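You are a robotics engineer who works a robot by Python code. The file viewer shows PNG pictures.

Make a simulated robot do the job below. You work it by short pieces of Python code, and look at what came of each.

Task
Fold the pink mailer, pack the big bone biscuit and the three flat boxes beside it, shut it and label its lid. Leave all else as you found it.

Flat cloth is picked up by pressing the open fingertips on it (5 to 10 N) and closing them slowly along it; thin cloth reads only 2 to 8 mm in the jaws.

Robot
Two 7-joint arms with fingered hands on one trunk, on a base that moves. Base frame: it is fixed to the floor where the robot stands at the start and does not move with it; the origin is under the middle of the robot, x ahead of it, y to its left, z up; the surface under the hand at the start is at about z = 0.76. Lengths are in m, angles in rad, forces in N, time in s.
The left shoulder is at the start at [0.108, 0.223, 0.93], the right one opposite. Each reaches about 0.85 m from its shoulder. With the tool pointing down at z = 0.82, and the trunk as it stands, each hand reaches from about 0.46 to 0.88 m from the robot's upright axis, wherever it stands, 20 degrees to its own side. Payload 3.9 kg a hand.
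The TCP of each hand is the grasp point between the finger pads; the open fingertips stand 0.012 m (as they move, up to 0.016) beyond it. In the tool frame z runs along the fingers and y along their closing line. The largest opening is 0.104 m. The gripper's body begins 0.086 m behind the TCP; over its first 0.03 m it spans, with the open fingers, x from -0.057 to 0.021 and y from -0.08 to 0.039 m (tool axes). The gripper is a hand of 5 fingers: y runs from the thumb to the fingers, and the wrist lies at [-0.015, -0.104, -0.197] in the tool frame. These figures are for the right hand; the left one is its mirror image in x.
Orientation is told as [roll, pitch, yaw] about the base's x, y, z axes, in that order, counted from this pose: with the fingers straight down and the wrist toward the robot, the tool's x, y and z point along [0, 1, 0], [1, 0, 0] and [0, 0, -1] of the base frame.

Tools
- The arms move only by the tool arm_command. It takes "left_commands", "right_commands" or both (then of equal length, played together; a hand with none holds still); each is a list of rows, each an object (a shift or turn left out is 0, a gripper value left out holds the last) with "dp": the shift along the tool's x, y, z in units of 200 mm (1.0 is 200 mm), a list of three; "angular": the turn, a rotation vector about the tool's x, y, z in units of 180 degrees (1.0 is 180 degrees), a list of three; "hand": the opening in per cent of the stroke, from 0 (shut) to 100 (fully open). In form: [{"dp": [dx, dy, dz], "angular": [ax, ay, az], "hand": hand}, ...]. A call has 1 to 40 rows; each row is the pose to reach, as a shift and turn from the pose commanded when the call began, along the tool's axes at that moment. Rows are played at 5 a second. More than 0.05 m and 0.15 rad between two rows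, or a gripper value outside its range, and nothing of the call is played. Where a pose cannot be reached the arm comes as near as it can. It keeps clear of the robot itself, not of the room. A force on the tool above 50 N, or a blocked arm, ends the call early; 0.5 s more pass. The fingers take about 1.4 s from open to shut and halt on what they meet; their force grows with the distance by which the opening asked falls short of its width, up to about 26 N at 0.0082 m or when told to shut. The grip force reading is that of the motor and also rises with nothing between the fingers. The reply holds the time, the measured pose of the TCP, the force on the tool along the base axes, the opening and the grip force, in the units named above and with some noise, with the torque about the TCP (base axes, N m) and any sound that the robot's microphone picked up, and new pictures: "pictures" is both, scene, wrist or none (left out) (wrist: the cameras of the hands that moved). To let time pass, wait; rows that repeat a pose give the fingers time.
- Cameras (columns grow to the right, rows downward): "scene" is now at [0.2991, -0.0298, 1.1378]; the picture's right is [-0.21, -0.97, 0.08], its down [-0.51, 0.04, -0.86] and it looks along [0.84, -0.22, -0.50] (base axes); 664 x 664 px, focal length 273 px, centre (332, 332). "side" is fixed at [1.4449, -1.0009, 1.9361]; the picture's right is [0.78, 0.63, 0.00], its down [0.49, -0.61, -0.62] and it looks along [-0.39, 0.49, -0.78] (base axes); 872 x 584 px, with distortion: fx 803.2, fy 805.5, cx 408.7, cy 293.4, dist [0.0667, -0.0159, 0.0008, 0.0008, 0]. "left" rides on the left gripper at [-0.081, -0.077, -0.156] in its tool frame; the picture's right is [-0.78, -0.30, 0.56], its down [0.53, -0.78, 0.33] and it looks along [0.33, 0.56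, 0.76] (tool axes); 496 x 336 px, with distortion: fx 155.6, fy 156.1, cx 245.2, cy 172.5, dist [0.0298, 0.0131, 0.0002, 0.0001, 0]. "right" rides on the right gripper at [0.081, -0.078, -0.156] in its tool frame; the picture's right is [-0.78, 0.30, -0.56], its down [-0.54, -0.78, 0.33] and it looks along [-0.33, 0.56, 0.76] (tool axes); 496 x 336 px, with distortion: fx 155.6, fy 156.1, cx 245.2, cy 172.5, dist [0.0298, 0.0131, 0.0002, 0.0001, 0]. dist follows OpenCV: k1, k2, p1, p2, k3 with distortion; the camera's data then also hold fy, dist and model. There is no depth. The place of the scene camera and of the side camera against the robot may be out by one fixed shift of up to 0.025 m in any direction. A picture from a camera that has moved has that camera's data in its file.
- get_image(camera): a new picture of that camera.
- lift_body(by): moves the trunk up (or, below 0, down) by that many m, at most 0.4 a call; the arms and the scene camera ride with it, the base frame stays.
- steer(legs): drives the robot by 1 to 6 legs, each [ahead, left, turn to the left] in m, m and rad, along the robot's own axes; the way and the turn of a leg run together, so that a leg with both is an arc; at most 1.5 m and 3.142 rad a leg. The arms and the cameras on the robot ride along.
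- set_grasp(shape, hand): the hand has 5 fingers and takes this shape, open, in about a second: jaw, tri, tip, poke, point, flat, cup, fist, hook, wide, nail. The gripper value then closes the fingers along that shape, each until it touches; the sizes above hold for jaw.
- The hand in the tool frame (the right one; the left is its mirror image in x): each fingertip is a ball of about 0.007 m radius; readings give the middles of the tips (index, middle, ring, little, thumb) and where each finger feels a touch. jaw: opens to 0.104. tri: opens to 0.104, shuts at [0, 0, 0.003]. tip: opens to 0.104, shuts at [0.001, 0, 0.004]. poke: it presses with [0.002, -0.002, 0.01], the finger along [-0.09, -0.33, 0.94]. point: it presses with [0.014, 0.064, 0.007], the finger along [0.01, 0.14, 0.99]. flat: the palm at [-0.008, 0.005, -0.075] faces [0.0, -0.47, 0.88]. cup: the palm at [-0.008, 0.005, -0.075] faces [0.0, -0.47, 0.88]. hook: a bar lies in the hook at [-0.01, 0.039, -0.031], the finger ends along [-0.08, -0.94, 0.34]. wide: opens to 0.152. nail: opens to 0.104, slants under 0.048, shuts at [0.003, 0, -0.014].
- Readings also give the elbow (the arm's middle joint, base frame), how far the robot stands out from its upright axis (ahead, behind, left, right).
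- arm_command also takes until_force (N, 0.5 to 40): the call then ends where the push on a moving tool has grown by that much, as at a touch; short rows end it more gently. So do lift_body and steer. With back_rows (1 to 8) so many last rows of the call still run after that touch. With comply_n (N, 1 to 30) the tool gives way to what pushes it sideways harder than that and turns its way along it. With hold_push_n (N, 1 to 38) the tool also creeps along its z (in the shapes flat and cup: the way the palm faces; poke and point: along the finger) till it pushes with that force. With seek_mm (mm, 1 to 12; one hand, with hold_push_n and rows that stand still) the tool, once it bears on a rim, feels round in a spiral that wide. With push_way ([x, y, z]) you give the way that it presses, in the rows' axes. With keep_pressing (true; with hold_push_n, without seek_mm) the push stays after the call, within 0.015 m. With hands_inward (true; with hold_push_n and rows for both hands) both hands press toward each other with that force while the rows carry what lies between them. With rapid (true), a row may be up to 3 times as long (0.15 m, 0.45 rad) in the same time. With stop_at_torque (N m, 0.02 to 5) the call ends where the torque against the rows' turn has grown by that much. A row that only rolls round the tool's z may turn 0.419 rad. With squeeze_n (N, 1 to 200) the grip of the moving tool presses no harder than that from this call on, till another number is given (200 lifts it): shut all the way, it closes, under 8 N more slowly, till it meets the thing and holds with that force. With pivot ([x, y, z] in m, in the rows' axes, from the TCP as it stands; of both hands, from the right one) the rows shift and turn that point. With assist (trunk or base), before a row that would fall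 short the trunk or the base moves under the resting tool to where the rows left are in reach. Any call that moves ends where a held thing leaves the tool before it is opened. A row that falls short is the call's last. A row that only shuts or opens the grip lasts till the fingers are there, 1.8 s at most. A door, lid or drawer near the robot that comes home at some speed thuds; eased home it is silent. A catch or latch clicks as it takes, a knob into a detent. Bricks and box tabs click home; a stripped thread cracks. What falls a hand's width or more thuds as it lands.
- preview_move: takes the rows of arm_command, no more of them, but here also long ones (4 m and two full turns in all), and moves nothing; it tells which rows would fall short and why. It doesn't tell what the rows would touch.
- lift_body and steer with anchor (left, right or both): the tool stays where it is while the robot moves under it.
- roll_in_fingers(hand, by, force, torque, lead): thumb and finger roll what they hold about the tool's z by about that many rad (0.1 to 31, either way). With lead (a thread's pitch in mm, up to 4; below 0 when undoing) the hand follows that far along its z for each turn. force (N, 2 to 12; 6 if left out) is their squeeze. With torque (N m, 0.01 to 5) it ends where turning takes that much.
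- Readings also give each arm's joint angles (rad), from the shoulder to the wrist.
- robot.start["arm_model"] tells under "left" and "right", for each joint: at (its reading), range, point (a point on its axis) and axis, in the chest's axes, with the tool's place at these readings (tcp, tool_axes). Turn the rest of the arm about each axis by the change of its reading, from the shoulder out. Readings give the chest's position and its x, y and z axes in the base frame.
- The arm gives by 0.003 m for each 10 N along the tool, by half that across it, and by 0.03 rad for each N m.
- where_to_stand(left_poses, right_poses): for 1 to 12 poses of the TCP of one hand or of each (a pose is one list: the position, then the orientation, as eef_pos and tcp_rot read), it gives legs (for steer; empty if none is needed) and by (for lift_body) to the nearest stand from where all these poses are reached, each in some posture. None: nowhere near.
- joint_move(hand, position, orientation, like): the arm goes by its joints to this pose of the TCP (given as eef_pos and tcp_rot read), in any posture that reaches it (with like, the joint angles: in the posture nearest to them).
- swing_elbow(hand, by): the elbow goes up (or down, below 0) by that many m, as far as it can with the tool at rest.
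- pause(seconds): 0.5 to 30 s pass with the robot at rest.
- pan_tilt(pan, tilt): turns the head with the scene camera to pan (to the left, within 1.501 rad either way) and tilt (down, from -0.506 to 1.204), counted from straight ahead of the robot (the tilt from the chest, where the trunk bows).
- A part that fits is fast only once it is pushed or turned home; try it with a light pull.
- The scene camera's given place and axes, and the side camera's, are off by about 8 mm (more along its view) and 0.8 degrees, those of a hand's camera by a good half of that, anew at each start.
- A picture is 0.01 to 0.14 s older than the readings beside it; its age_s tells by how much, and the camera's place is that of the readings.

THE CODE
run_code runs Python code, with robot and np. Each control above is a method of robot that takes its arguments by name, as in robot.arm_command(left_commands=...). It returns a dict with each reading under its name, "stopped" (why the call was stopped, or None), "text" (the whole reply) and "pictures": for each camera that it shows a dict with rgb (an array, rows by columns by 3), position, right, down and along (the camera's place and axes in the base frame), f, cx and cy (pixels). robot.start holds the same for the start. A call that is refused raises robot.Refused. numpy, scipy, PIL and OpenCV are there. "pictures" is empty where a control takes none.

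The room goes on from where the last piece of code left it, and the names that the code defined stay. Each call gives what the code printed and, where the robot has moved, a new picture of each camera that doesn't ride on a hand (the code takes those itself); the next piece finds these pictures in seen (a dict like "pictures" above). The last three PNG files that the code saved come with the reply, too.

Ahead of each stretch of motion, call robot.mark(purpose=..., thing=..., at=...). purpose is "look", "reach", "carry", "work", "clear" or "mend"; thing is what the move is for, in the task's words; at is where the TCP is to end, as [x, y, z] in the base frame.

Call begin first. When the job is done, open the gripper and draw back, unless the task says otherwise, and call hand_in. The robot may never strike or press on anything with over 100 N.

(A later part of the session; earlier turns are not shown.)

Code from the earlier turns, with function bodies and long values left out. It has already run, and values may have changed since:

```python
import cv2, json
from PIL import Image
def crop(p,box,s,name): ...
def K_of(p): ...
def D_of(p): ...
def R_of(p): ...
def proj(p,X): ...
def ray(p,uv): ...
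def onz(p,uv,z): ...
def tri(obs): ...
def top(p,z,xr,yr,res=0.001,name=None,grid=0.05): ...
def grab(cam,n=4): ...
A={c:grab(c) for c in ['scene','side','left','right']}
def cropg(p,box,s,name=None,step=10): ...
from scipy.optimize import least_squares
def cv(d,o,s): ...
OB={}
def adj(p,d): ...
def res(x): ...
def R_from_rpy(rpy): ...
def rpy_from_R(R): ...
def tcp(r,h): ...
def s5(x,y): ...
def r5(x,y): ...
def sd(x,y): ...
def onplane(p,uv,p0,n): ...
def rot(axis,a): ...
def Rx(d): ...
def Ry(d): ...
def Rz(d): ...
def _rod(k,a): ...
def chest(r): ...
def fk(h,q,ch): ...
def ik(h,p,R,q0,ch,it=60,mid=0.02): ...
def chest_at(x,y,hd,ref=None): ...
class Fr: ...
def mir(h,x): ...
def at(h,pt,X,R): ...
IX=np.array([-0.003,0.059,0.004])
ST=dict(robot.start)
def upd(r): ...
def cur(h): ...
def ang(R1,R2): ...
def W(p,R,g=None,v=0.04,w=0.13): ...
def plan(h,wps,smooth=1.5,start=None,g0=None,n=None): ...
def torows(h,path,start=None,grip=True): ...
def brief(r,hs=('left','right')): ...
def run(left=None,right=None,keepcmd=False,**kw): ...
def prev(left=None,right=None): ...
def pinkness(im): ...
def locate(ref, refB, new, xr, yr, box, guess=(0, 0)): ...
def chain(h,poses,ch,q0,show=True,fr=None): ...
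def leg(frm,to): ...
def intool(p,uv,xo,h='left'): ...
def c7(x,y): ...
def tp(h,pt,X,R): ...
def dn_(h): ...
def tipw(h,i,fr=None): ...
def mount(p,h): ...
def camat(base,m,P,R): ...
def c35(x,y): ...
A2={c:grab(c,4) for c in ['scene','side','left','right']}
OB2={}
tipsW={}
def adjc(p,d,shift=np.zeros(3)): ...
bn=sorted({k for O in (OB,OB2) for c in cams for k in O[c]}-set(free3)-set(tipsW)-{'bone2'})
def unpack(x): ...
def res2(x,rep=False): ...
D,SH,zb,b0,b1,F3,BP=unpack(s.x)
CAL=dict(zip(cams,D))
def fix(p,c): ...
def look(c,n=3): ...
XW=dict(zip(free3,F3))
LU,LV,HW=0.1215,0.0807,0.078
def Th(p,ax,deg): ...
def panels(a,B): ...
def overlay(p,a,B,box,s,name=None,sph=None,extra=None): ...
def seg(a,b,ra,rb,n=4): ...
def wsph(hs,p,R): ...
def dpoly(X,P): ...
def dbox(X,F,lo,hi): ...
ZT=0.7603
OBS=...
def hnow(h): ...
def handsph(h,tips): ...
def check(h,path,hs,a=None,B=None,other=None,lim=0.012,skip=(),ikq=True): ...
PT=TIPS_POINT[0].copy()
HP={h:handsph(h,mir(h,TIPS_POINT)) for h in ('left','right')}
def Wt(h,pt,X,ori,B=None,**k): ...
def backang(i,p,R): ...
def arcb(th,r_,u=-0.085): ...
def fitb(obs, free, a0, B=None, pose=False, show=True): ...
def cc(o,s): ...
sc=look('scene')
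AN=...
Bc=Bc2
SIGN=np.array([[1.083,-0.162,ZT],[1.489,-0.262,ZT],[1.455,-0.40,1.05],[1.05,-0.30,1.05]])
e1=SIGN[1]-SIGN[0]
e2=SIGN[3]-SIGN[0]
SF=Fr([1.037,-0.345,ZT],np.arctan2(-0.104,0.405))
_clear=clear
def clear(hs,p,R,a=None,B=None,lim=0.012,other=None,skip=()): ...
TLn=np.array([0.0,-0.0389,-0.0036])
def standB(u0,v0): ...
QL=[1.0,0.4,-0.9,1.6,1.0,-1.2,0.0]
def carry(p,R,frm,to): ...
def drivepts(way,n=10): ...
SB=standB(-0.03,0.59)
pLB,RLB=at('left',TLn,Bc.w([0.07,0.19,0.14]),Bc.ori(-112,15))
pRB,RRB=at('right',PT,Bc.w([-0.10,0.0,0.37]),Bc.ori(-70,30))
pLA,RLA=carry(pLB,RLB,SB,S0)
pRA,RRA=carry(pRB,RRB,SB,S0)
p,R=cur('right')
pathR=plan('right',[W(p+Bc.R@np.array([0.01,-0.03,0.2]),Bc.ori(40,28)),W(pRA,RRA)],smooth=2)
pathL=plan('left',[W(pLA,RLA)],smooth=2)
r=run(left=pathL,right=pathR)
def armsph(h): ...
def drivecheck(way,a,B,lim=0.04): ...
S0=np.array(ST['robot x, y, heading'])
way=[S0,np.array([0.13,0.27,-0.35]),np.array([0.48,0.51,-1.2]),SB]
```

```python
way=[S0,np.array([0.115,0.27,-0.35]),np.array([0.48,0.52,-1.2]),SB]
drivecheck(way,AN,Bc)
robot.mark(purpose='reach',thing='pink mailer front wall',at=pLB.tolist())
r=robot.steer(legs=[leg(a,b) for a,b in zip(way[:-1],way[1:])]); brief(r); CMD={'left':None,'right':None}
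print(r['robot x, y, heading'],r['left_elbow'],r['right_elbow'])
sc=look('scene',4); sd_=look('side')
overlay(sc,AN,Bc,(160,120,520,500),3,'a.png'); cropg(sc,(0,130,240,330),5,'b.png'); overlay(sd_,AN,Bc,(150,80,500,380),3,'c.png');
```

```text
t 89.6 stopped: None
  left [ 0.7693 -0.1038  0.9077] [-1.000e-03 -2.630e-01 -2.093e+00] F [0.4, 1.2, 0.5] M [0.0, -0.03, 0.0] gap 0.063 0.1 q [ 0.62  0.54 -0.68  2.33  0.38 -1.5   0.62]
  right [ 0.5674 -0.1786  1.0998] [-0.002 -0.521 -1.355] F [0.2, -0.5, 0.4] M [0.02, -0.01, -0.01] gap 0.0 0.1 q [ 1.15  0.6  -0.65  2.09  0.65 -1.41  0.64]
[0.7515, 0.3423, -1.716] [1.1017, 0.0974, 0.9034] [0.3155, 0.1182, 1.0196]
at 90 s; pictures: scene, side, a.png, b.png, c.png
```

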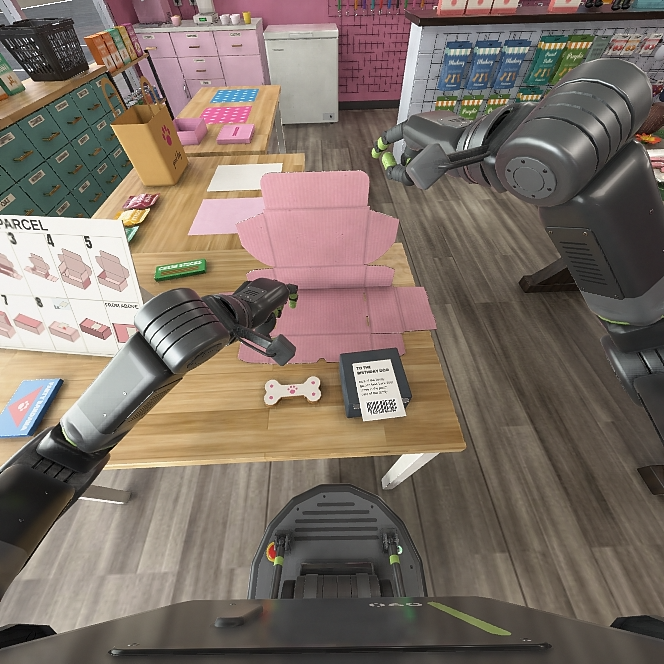

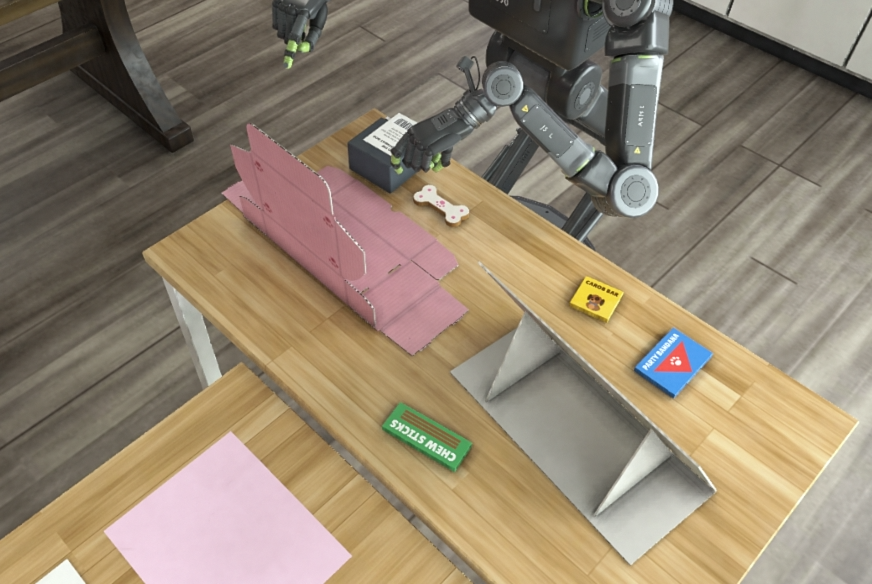

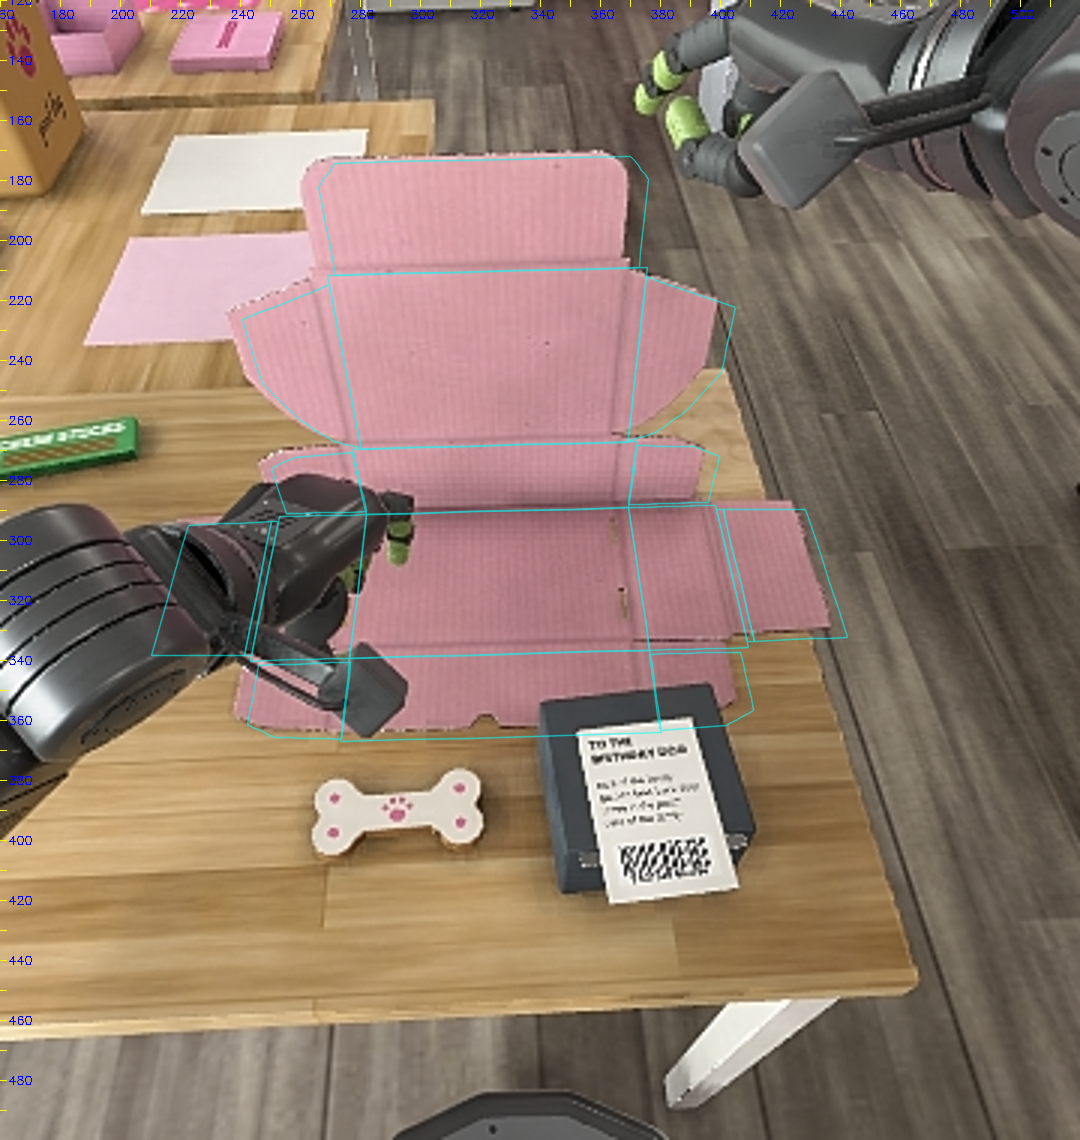

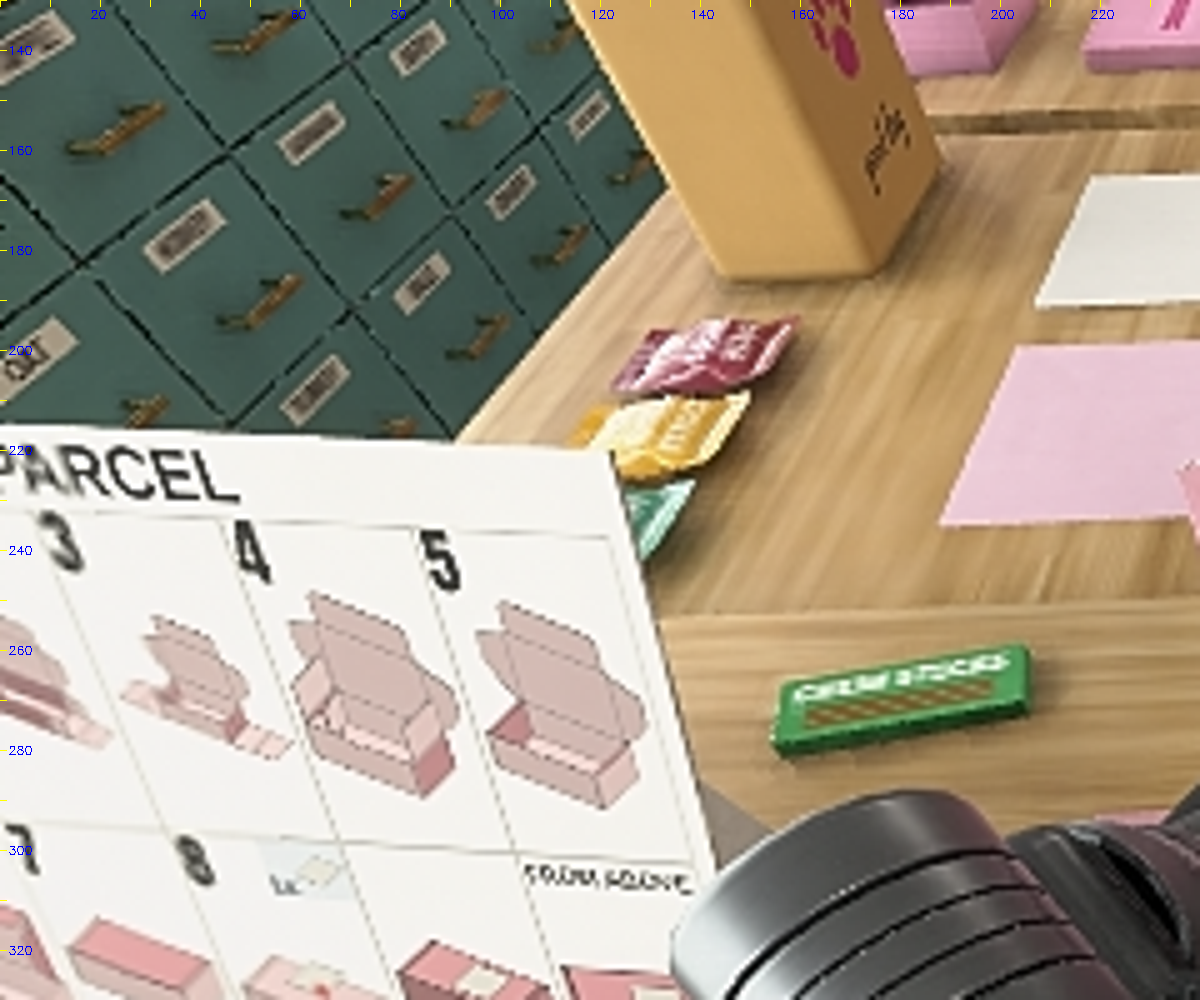

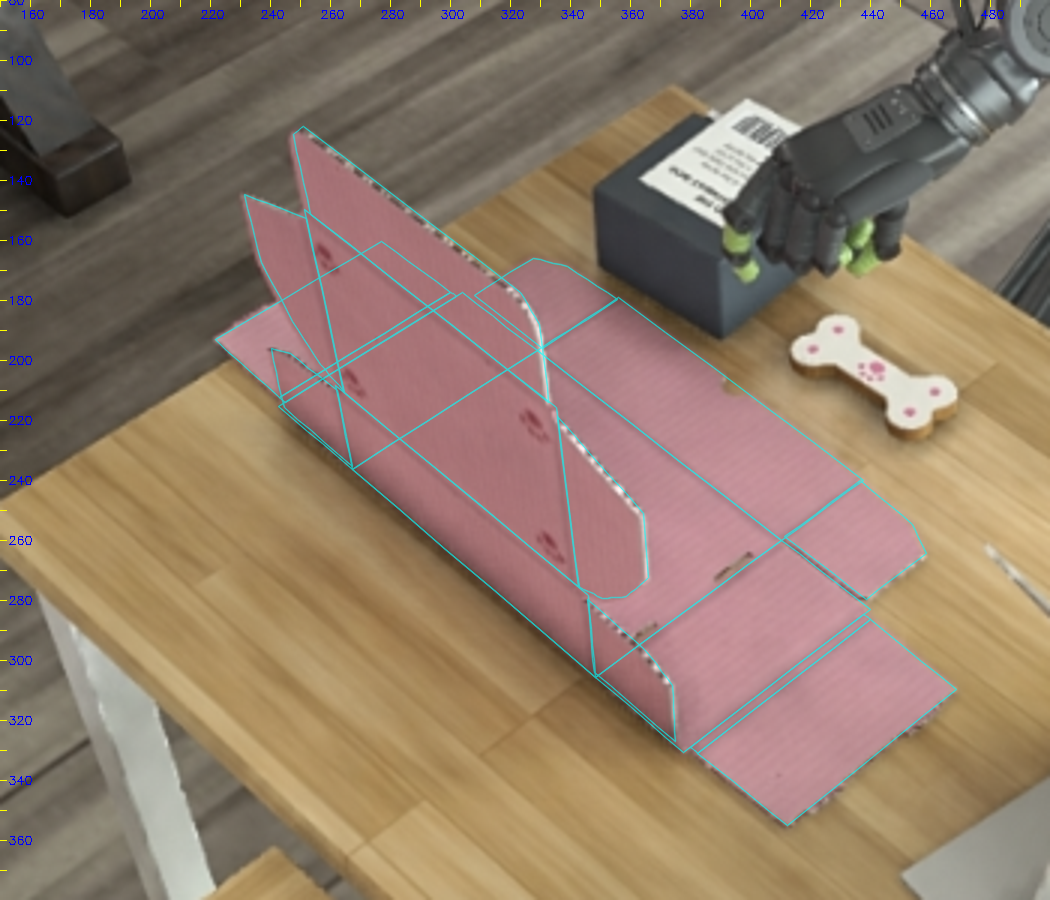

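```python
A3={c:grab(c,4) for c in ['scene','side','left','right']}; ST3=dict(ST)
robot.mark(purpose='look',thing='instruction sign',at=ST['left_eef_pos'])
r=robot.pan_tilt(pan=0.5,tilt=0.88); upd(r)
sc4=grab('scene',8); p=fix(sc4,'scene')
def rect(p,o,e1,e2,w,h,name):
    U,V=np.meshgrid(np.linspace(-0.08,1.08,w),np.linspace(1.08,-0.08,h)); X=o+U[...,None]*e1+V[...,None]*e2
    uv=proj(p,X.reshape(-1,3)).astype(np.float32)-0.5
    im=cv2.remap(p['rgb'],uv[:,0].reshape(U.shape),uv[:,1].reshape(U.shape),cv2.INTER_CUBIC); Image.fromarray(im).save(name)
rect(p,SIGN[1],SIGN[0]-SIGN[1],SIGN[3]-SIGN[0],1300,1000,'a.png')
Image.fromarray(np.vstack([A3['left']['rgb'],A3['right']['rgb']])).resize((992,1344),Image.BICUBIC).save('b.png')
```

```text
at 91 s; pictures: scene, side, a.png, b.png
```

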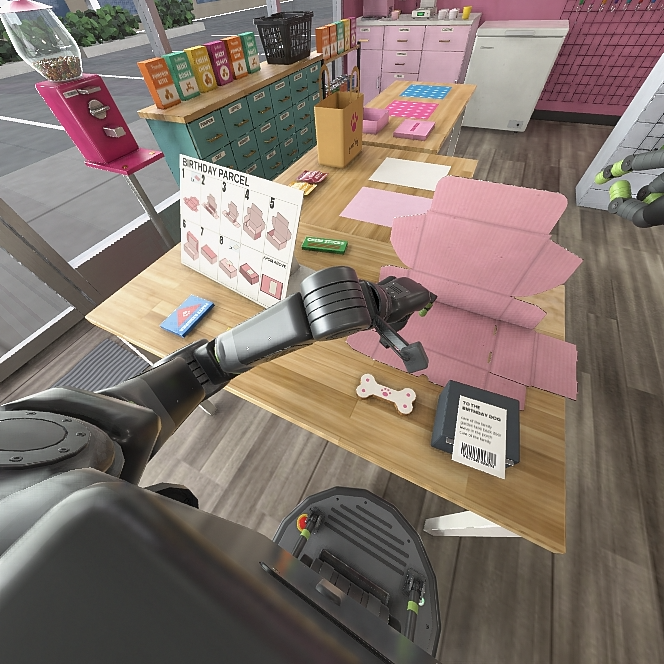

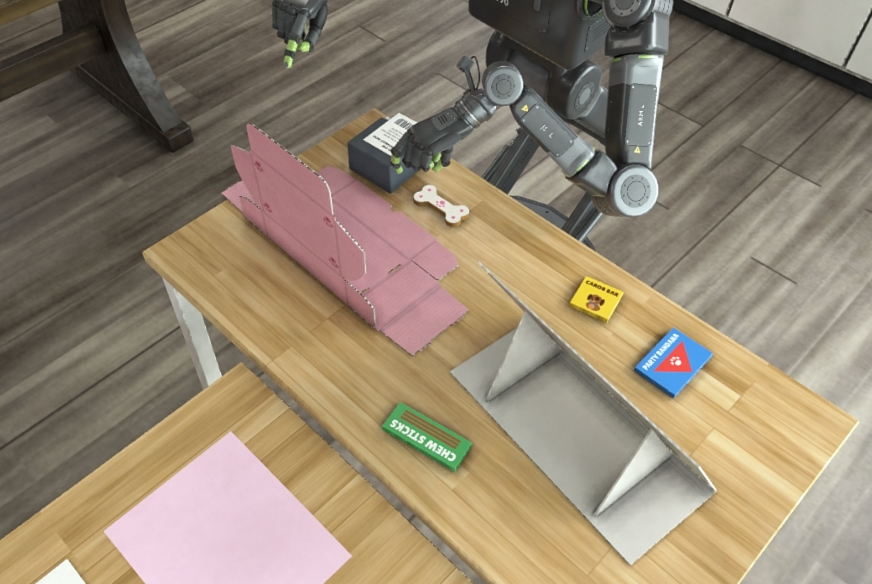

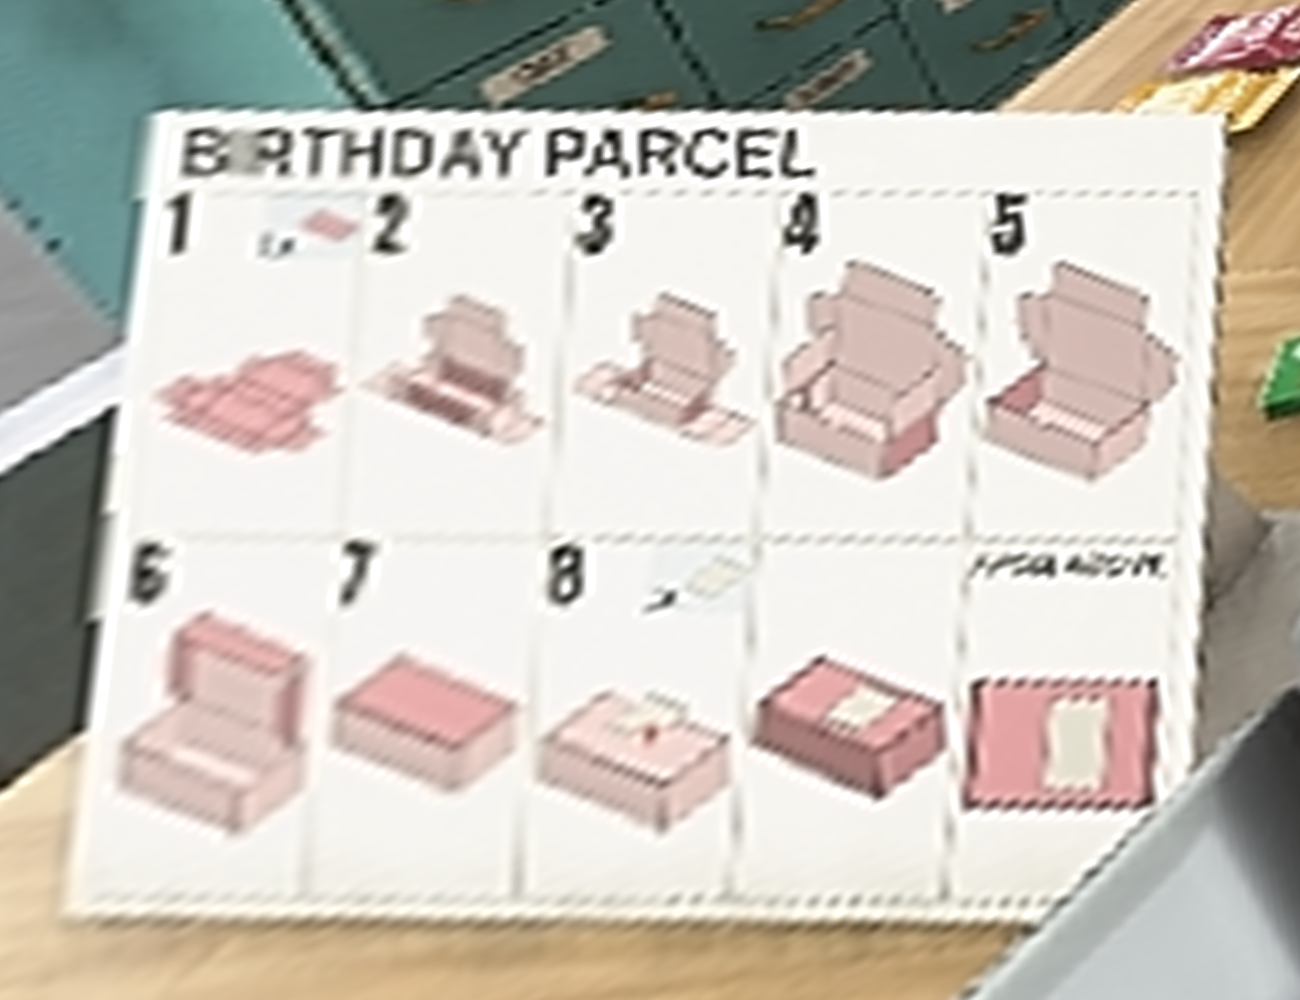

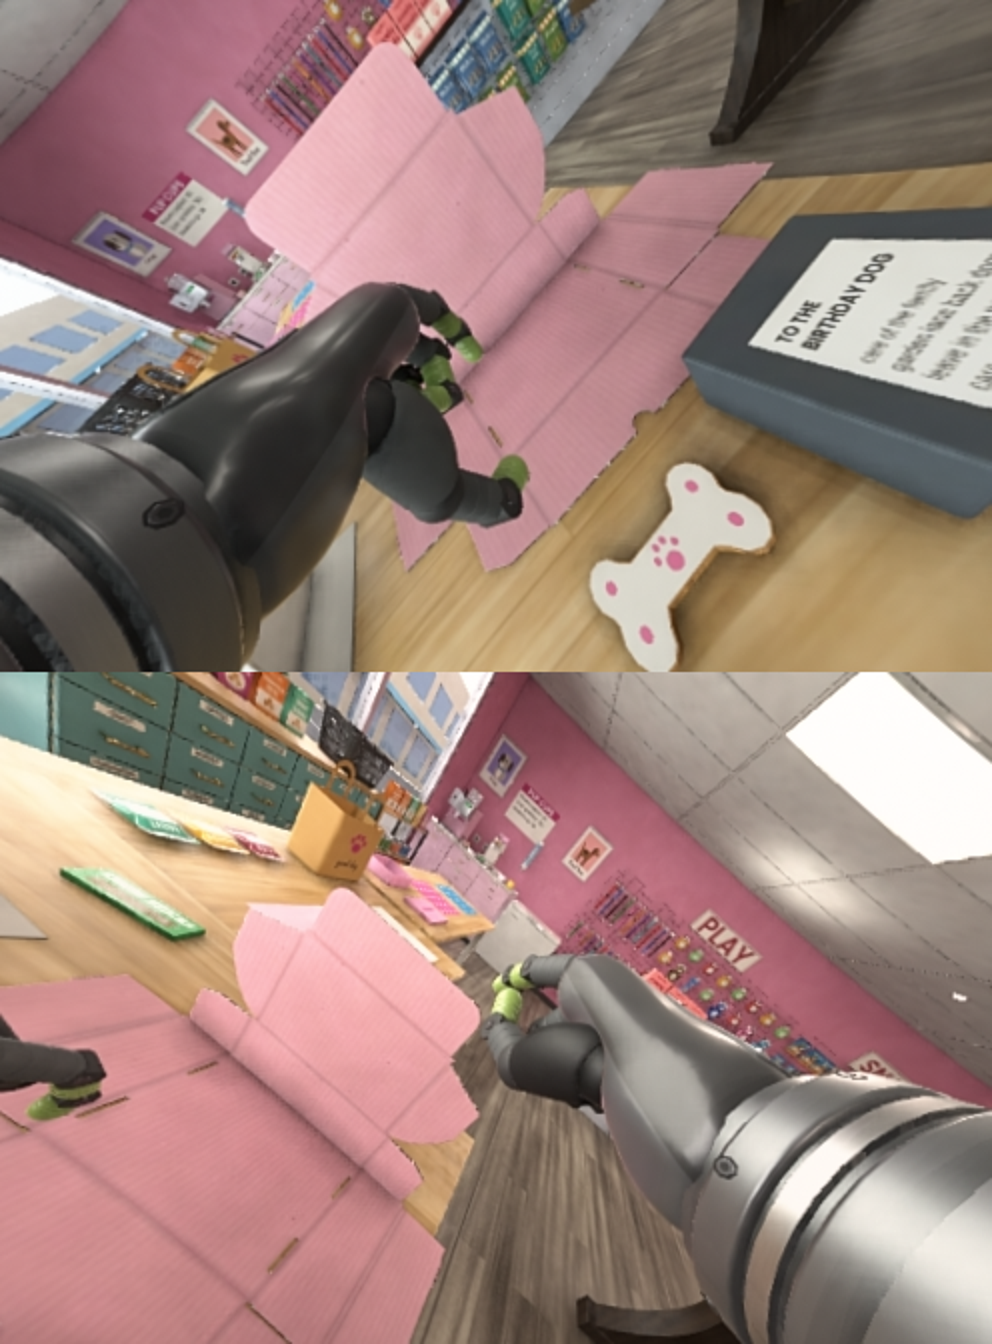

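```python
tips=np.vstack([np.c_[tcp(ST,h)[0]+np.array(ST[h+'_fingertips'])@tcp(ST,h)[1].T,np.full(5,0.007)] for h in ('left','right')])
a=overlay(fix(A3['left'],'left'),AN,Bc,(100,0,496,336),2.6,None,tips); b=overlay(fix(A3['right'],'right'),AN,Bc,(0,0,300,336),2.6,None,tips)
Image.fromarray(np.hstack([a,b])).save('a.png')
overlay(fix(A3['side'],'side'),None,Bc,(260,20,470,190),5,'b.png',tips)
cropg(sc4,(330,160,600,490),4,'c.png');
```

```text
at 91 s; pictures: a.png, b.png, c.png
```

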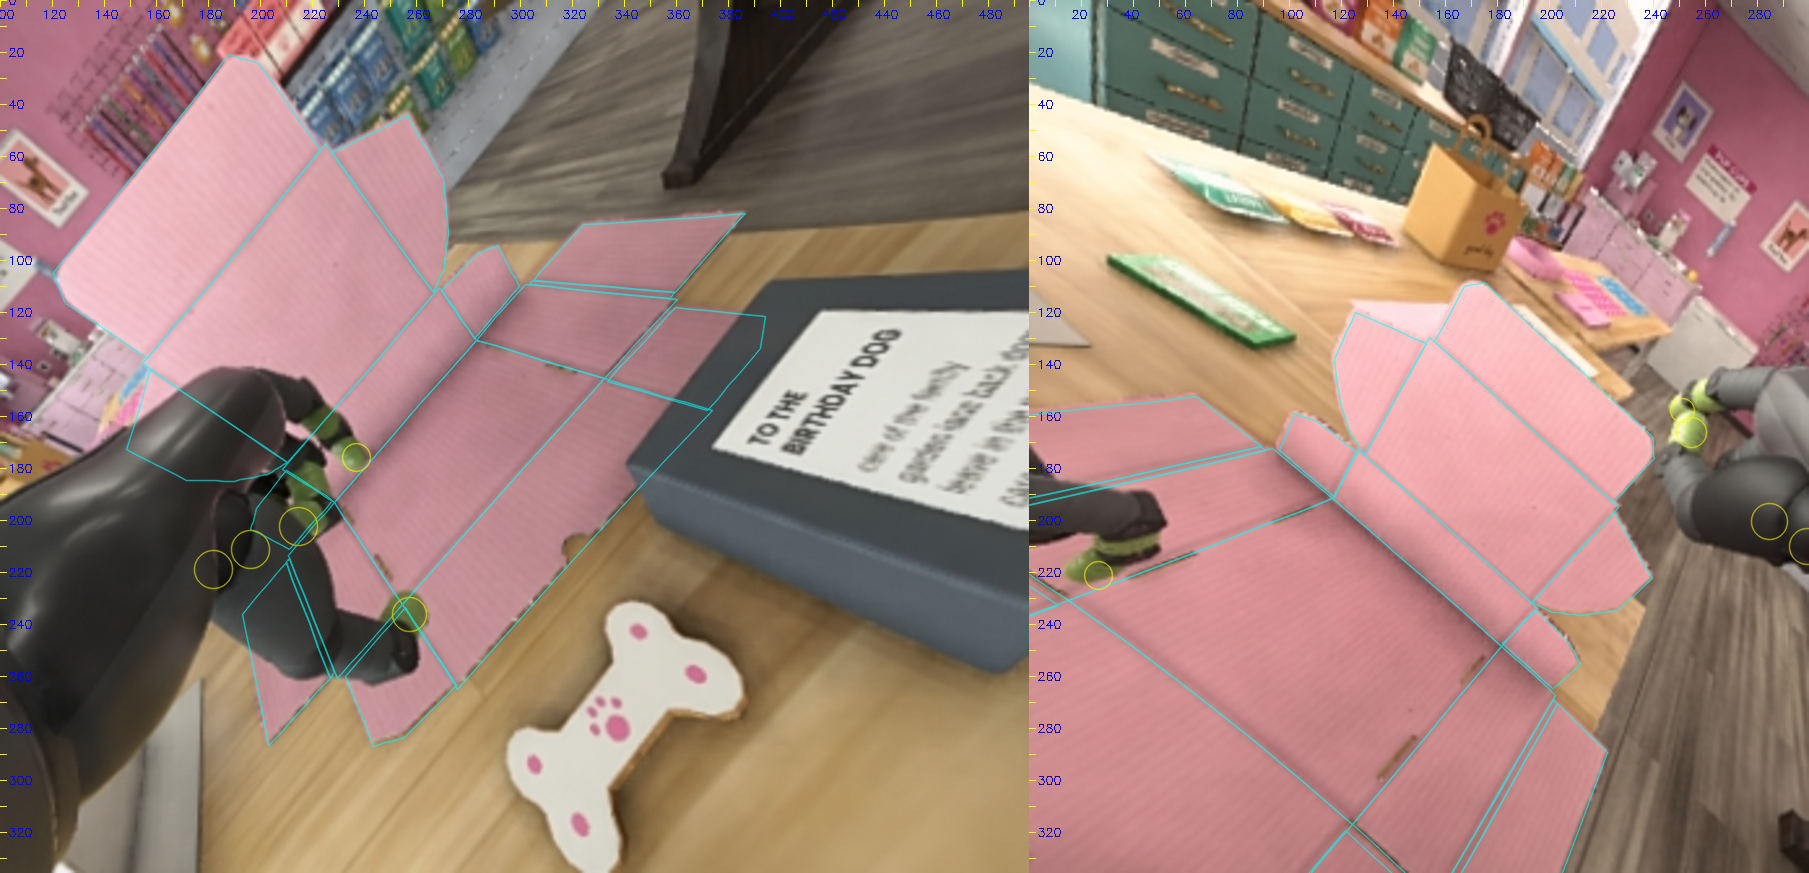

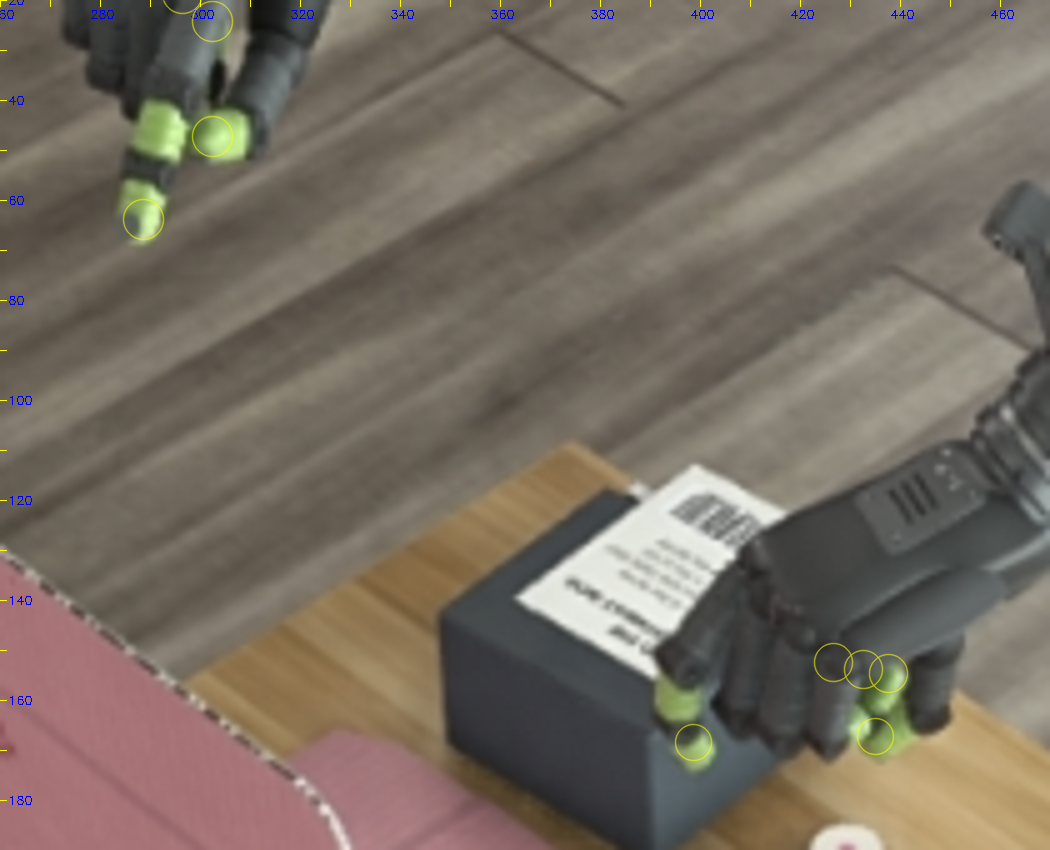

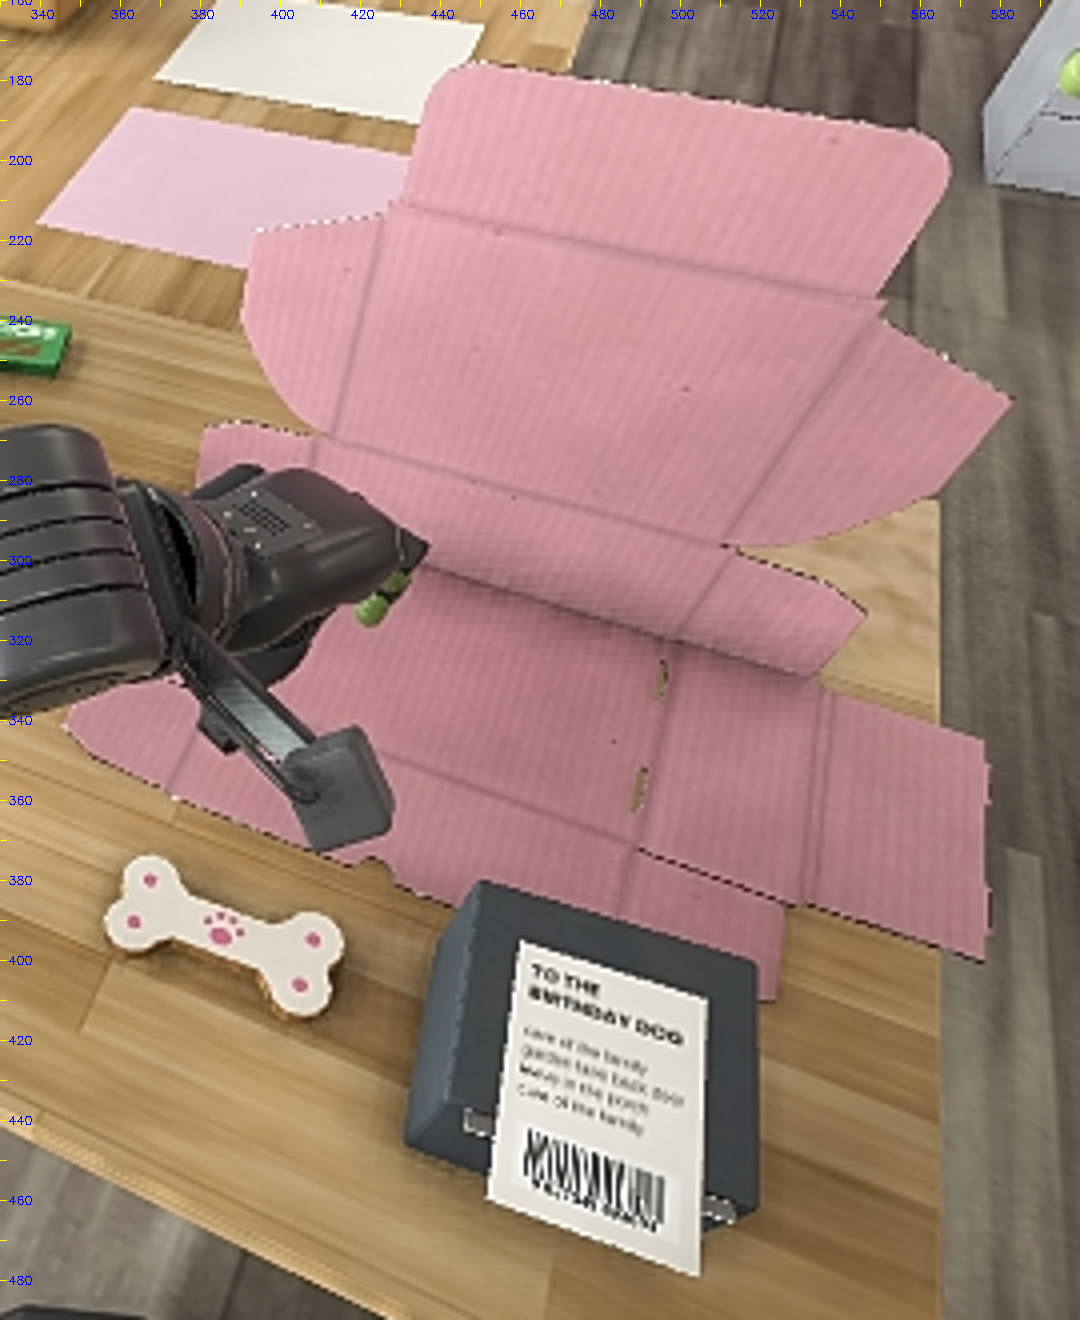

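```python
Pn=panels(AN,Bc); BPd=dict(zip(bn,BP))
def bp(n,F): return F.w([*BPd[n],0])
Bv1=Fr([b0[0],b0[1],zb],b0[2]); Bv2=Fr([b1[0],b1[1],zb],b1[2])
c3=cc((160,120),3); c4=cc((330,160),4)
V=[(A['scene'],0.003,[(bp(n,Bv1) if n in BPd else XW[n],uv) for n,uv in OB['scene'].items()]),
   (A2['scene'],-0.118,[(bp(n,Bv2) if n in BPd else (XW[n] if n in XW else tipsW[n]),uv) for n,uv in OB2['scene'].items()]),
   (A3['scene'],-1.716,[(XW['lb1'],c3(576,730)),(XW['lb2'],c3(692,717)),(XW['lb3'],c3(739,887)),(XW['lb4'],c3(609,903)),(XW['T1'],c3(919,981)),(XW['bone1'],c3(459,788)),(XW['bone3'],c3(335,798)),(bp('iN1',Bc),c3(829,627)),(bp('iN2',Bc),c3(790,501)),(Pn['wN'][4],c3(716,299)),(Pn['wF'][4],c3(226,314)),(bp('sN1',Bc),c3(622,603)),(tips[5,:3],c3(650,96))]),
   (sc4,-1.716,[(XW['lb1'],c4(521,941)),(XW['lb2'],c4(707,998)),(XW['lb3'],c4(700,1276)),(XW['lb4'],c4(487,1197)),(XW['bone1'],c4(314,940)),(XW['bone3'],c4(150,880)),(bp('iN1',Bc),c4(986,961)),(bp('iN2',Bc),c4(983,740)),(Pn['wN'][4],c4(1014,399)),(Pn['wF'][4],c4(255,231)),(bp('sN1',Bc),c4(641,789)),(bp('sN2',Bc),c4(662,679)),(bp('FN',Bc),c4(638,848)),(bp('eFF_out',Bc),c4(64,728)),(tips[0,:3],c4(371,611))])]
def res3(x,rep=False):
    r=[]
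    for p,hd,o in V:
        q=adjc(p,x[:6],rot([0,0,1],hd)@x[6:9]+np.r_[x[9:11],0]); e=proj(q,np.array([a for a,b in o]))-np.array([b for a,b in o]); r.append(e.ravel()/0.5)
        if rep: print(np.round(np.sqrt((e**2).mean()),2),np.round(e.mean(0),2))
    return np.r_[np.concatenate(r),x/([0.005]*3+[0.01]*3+[0.015]*5)]
s=least_squares(res3,np.zeros(11),loss='soft_l1',x_scale=0.001); res3(s.x,True); print(np.round(s.x,4)); XS=s.x.copy()
def fix(p,c):
    if c=='scene': return adjc(p,XS[:6],rot([0,0,1],ST['robot x, y, heading'][2])@XS[6:9]+np.r_[XS[9:11],0])
    return adjc(p,CAL[c])
# search a holding pose for the right index, clear of the front wall's whole swing
hsL=hnow('left'); Lp=[wsph(hsL,*at('left',TLn,Bc.w([0.075,LV+0.062*np.cos(np.radians(t-8)),0.062*np.sin(np.radians(t-8))]),Bc.ori(-112,22))) for t in (30,60,90,115,134)]
Lall=np.vstack(Lp); best=[]
for u_ in (-0.04,-0.02,0.0):
  for v_ in (-0.03,-0.015,0.0):
    for yw in (-60,-40,-25,-10):
      for pt_ in (-30,-15,0):
        p,R=at('right',PT,Bc.w([u_,v_,0.008]),Bc.ori(yw,pt_)); m=99
        for f in (90,115,134):
            o=clear(HP['right'],p,R,{**AN,'front':f},Bc,0.05,Lall if f==90 else None,skip=('floor','table','oN','sN','iN','oF')); m=min([m]+[v[1] for v in o.values()])
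        best.append((m,u_,v_,yw,pt_))
best.sort(reverse=True); print(best[:12]); print([b for b in best if b[1]==0.0][:6]); print([b for b in best if b[2]>-0.02][:6])
```

```text
0.35 [-0.05  0.  ]
0.45 [ 0.04 -0.03]
0.51 [0.19 0.02]
0.48 [-0.05  0.08]
[ 0.0088 -0.0026  0.013  -0.0086  0.0051 -0.016  -0.     -0.0019  0.0047
  0.0079  0.0049]
[(11, 0.0, -0.03, -40, -15), (11, 0.0, -0.03, -60, -30), (11, -0.02, -0.03, -40, -15), (11, -0.02, -0.03, -60, -30), (11, -0.04, -0.03, -40, -15), (11, -0.04, -0.03, -60, -30), (9, 0.0, -0.015, -25, -15), (9, -0.02, -0.015, -25, -15), (9, -0.04, -0.015, -25, -15), (8, 0.0, 0.0, -10, -30), (8, 0.0, -0.015, -40, -30), (8, -0.02, 0.0, -10, -30)]
[(11, 0.0, -0.03, -40, -15), (11, 0.0, -0.03, -60, -30), (9, 0.0, -0.015, -25, -15), (8, 0.0, 0.0, -10, -30), (8, 0.0, -0.015, -40, -30), (6, 0.0, 0.0, -10, -15)]
[(9, 0.0, -0.015, -25, -15), (9, -0.02, -0.015, -25, -15), (9, -0.04, -0.015, -25, -15), (8, 0.0, 0.0, -10, -30), (8, 0.0, -0.015, -40, -30), (8, -0.02, 0.0, -10, -30)]
at 91 s; pictures: none, as the robot has not moved
```

```python
def elbows(h,path,mid=0.0):
    q=np.array(ST[h+'_joint angles']); ch=chest(ST); zs=[]
    for p,R,g in path:
        q,e,an,P=ik(h,p,R,q,ch,30,mid); zs.append(P[3])
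    zs=np.array(zs); print(h,'elbow min z %.3f'%zs[:,2].min(),'end',np.round(zs[-1],2),np.round(q,2))
def arcl(t,r_,u=0.0): return [u,-LV-r_*np.sin(np.radians(t)),r_*np.cos(np.radians(t))]
wpR=[Wt('right',PT,[-0.02,-0.02,0.26],(-70,30)),Wt('right',PT,arcl(-4,0.222),(-70,30),v=0.025)]
wpR2=[Wt('right',PT,arcl(12,0.22),(-70,28),v=0.015),Wt('right',PT,arcl(24,0.214),(-70,25),v=0.015)]
oL=(-108,30)
wpL=[Wt('left',TLn,[0.062,0.187,0.04],oL,v=0.03),Wt('left',TLn,[0.06,0.183,0.0095],oL,v=0.015)]
pathR=plan('right',wpR+wpR2); pathL=plan('left',wpL)
check('right',pathR,HP['right'],None,other=[wsph(hsL,p,R) for p,R,g in pathL],lim=0.02); check('left',pathL,hsL,AN,lim=0.008); elbows('left',pathL); elbows('right',pathR)
prev(left=pathL,right=pathR);
```

```text
right 15 rows, end q [ 1.18  0.22 -0.98  1.19  0.48 -0.82  0.54] elbow [0.43 0.06 1.  ]
    left 5 {'bone': ('th3', -1)}
    left 6 {'table': ('th3', 5), 'bone': ('th3', -6)}
    left 7 rows, end q [ 0.22  0.53 -0.79  2.13 -0.29 -0.9   0.84] elbow [1.11 0.2  0.85]
left elbow min z 0.851 end [1.11 0.21 0.85] [ 0.21  0.52 -0.77  2.13 -0.28 -0.9   0.82]
right elbow min z 0.952 end [0.44 0.06 1.  ] [ 1.15  0.2  -0.91  1.19  0.45 -0.83  0.49]
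15 rows: every row is in reach
left fingertips at the last pose, as now bent (base frame): [[0.745, -0.137, 0.811], [0.779, -0.088, 0.828], [0.795, -0.089, 0.835], [0.808, -0.089, 0.839], [0.774, -0.077, 0.774]]
right fingertips at the last pose, as now bent (base frame): [[0.668, -0.414, 0.954], [0.625, -0.334, 0.976], [0.609, -0.333, 0.98], [0.597, -0.333, 0.984], [0.663, -0.374, 0.965]]
at 91 s; pictures: scene, side
```

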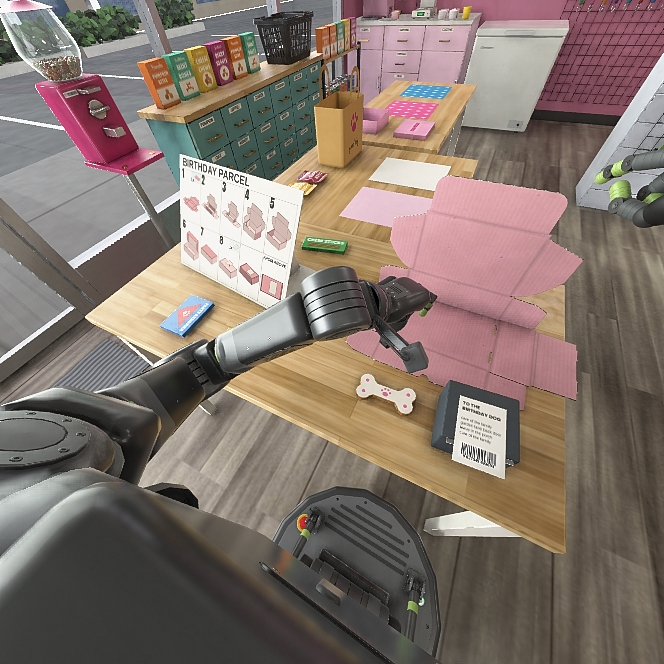

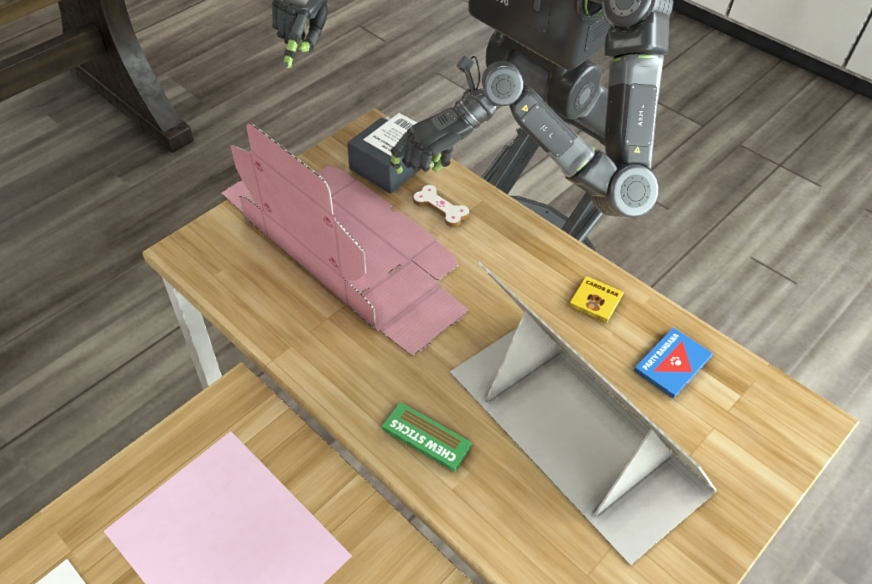

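```python
wpL=[Wt('left',TLn,[0.06,0.18,0.04],oL,v=0.03),Wt('left',TLn,[0.056,0.178,0.0115],oL,v=0.015)]
pathL=plan('left',wpL)
robot.mark(purpose='work',thing='pink mailer front wall',at=wpL[-1]['p'].tolist())
r=run(left=pathL,right=pathR,keepcmd=True); print(tipw('left',4),tipw('right',0),r['left_elbow'])
sd_=look('side'); w=look('left')
overlay(sd_,{**AN,'back':68},Bc,(150,80,500,380),3,'a.png'); overlay(w,{**AN,'back':68},Bc,(150,60,496,336),3.5,'b.png');
```

```text
t 94.8 stopped: None
  left [ 0.7538 -0.1142  0.7924] [-2.000e-03 -5.160e-01 -2.018e+00] F [0.8, -0.6, 0.7] M [0.0, -0.01, -0.02] gap 0.063 0.1 q [ 0.22  0.51 -0.76  2.13 -0.26 -0.9   0.8 ]
  right [ 0.6428 -0.3626  0.929 ] [-0.003 -0.434 -1.348] F [0.0, 0.1, -1.1] M [-0.01, 0.0, 0.04] gap 0.0 0.1 q [ 1.14  0.19 -0.9   1.2   0.44 -0.85  0.48]
  | left joints allow a turn about the tool's z of: [1.396, -1.047]
  | right joints allow a turn about the tool's z of: [1.571, -1.222]
[0.0566 0.177  0.0135] [ 0.0011 -0.1661  0.1922] [1.106, 0.2012, 0.8513]
at 95 s; pictures: scene, side, a.png, b.png
```

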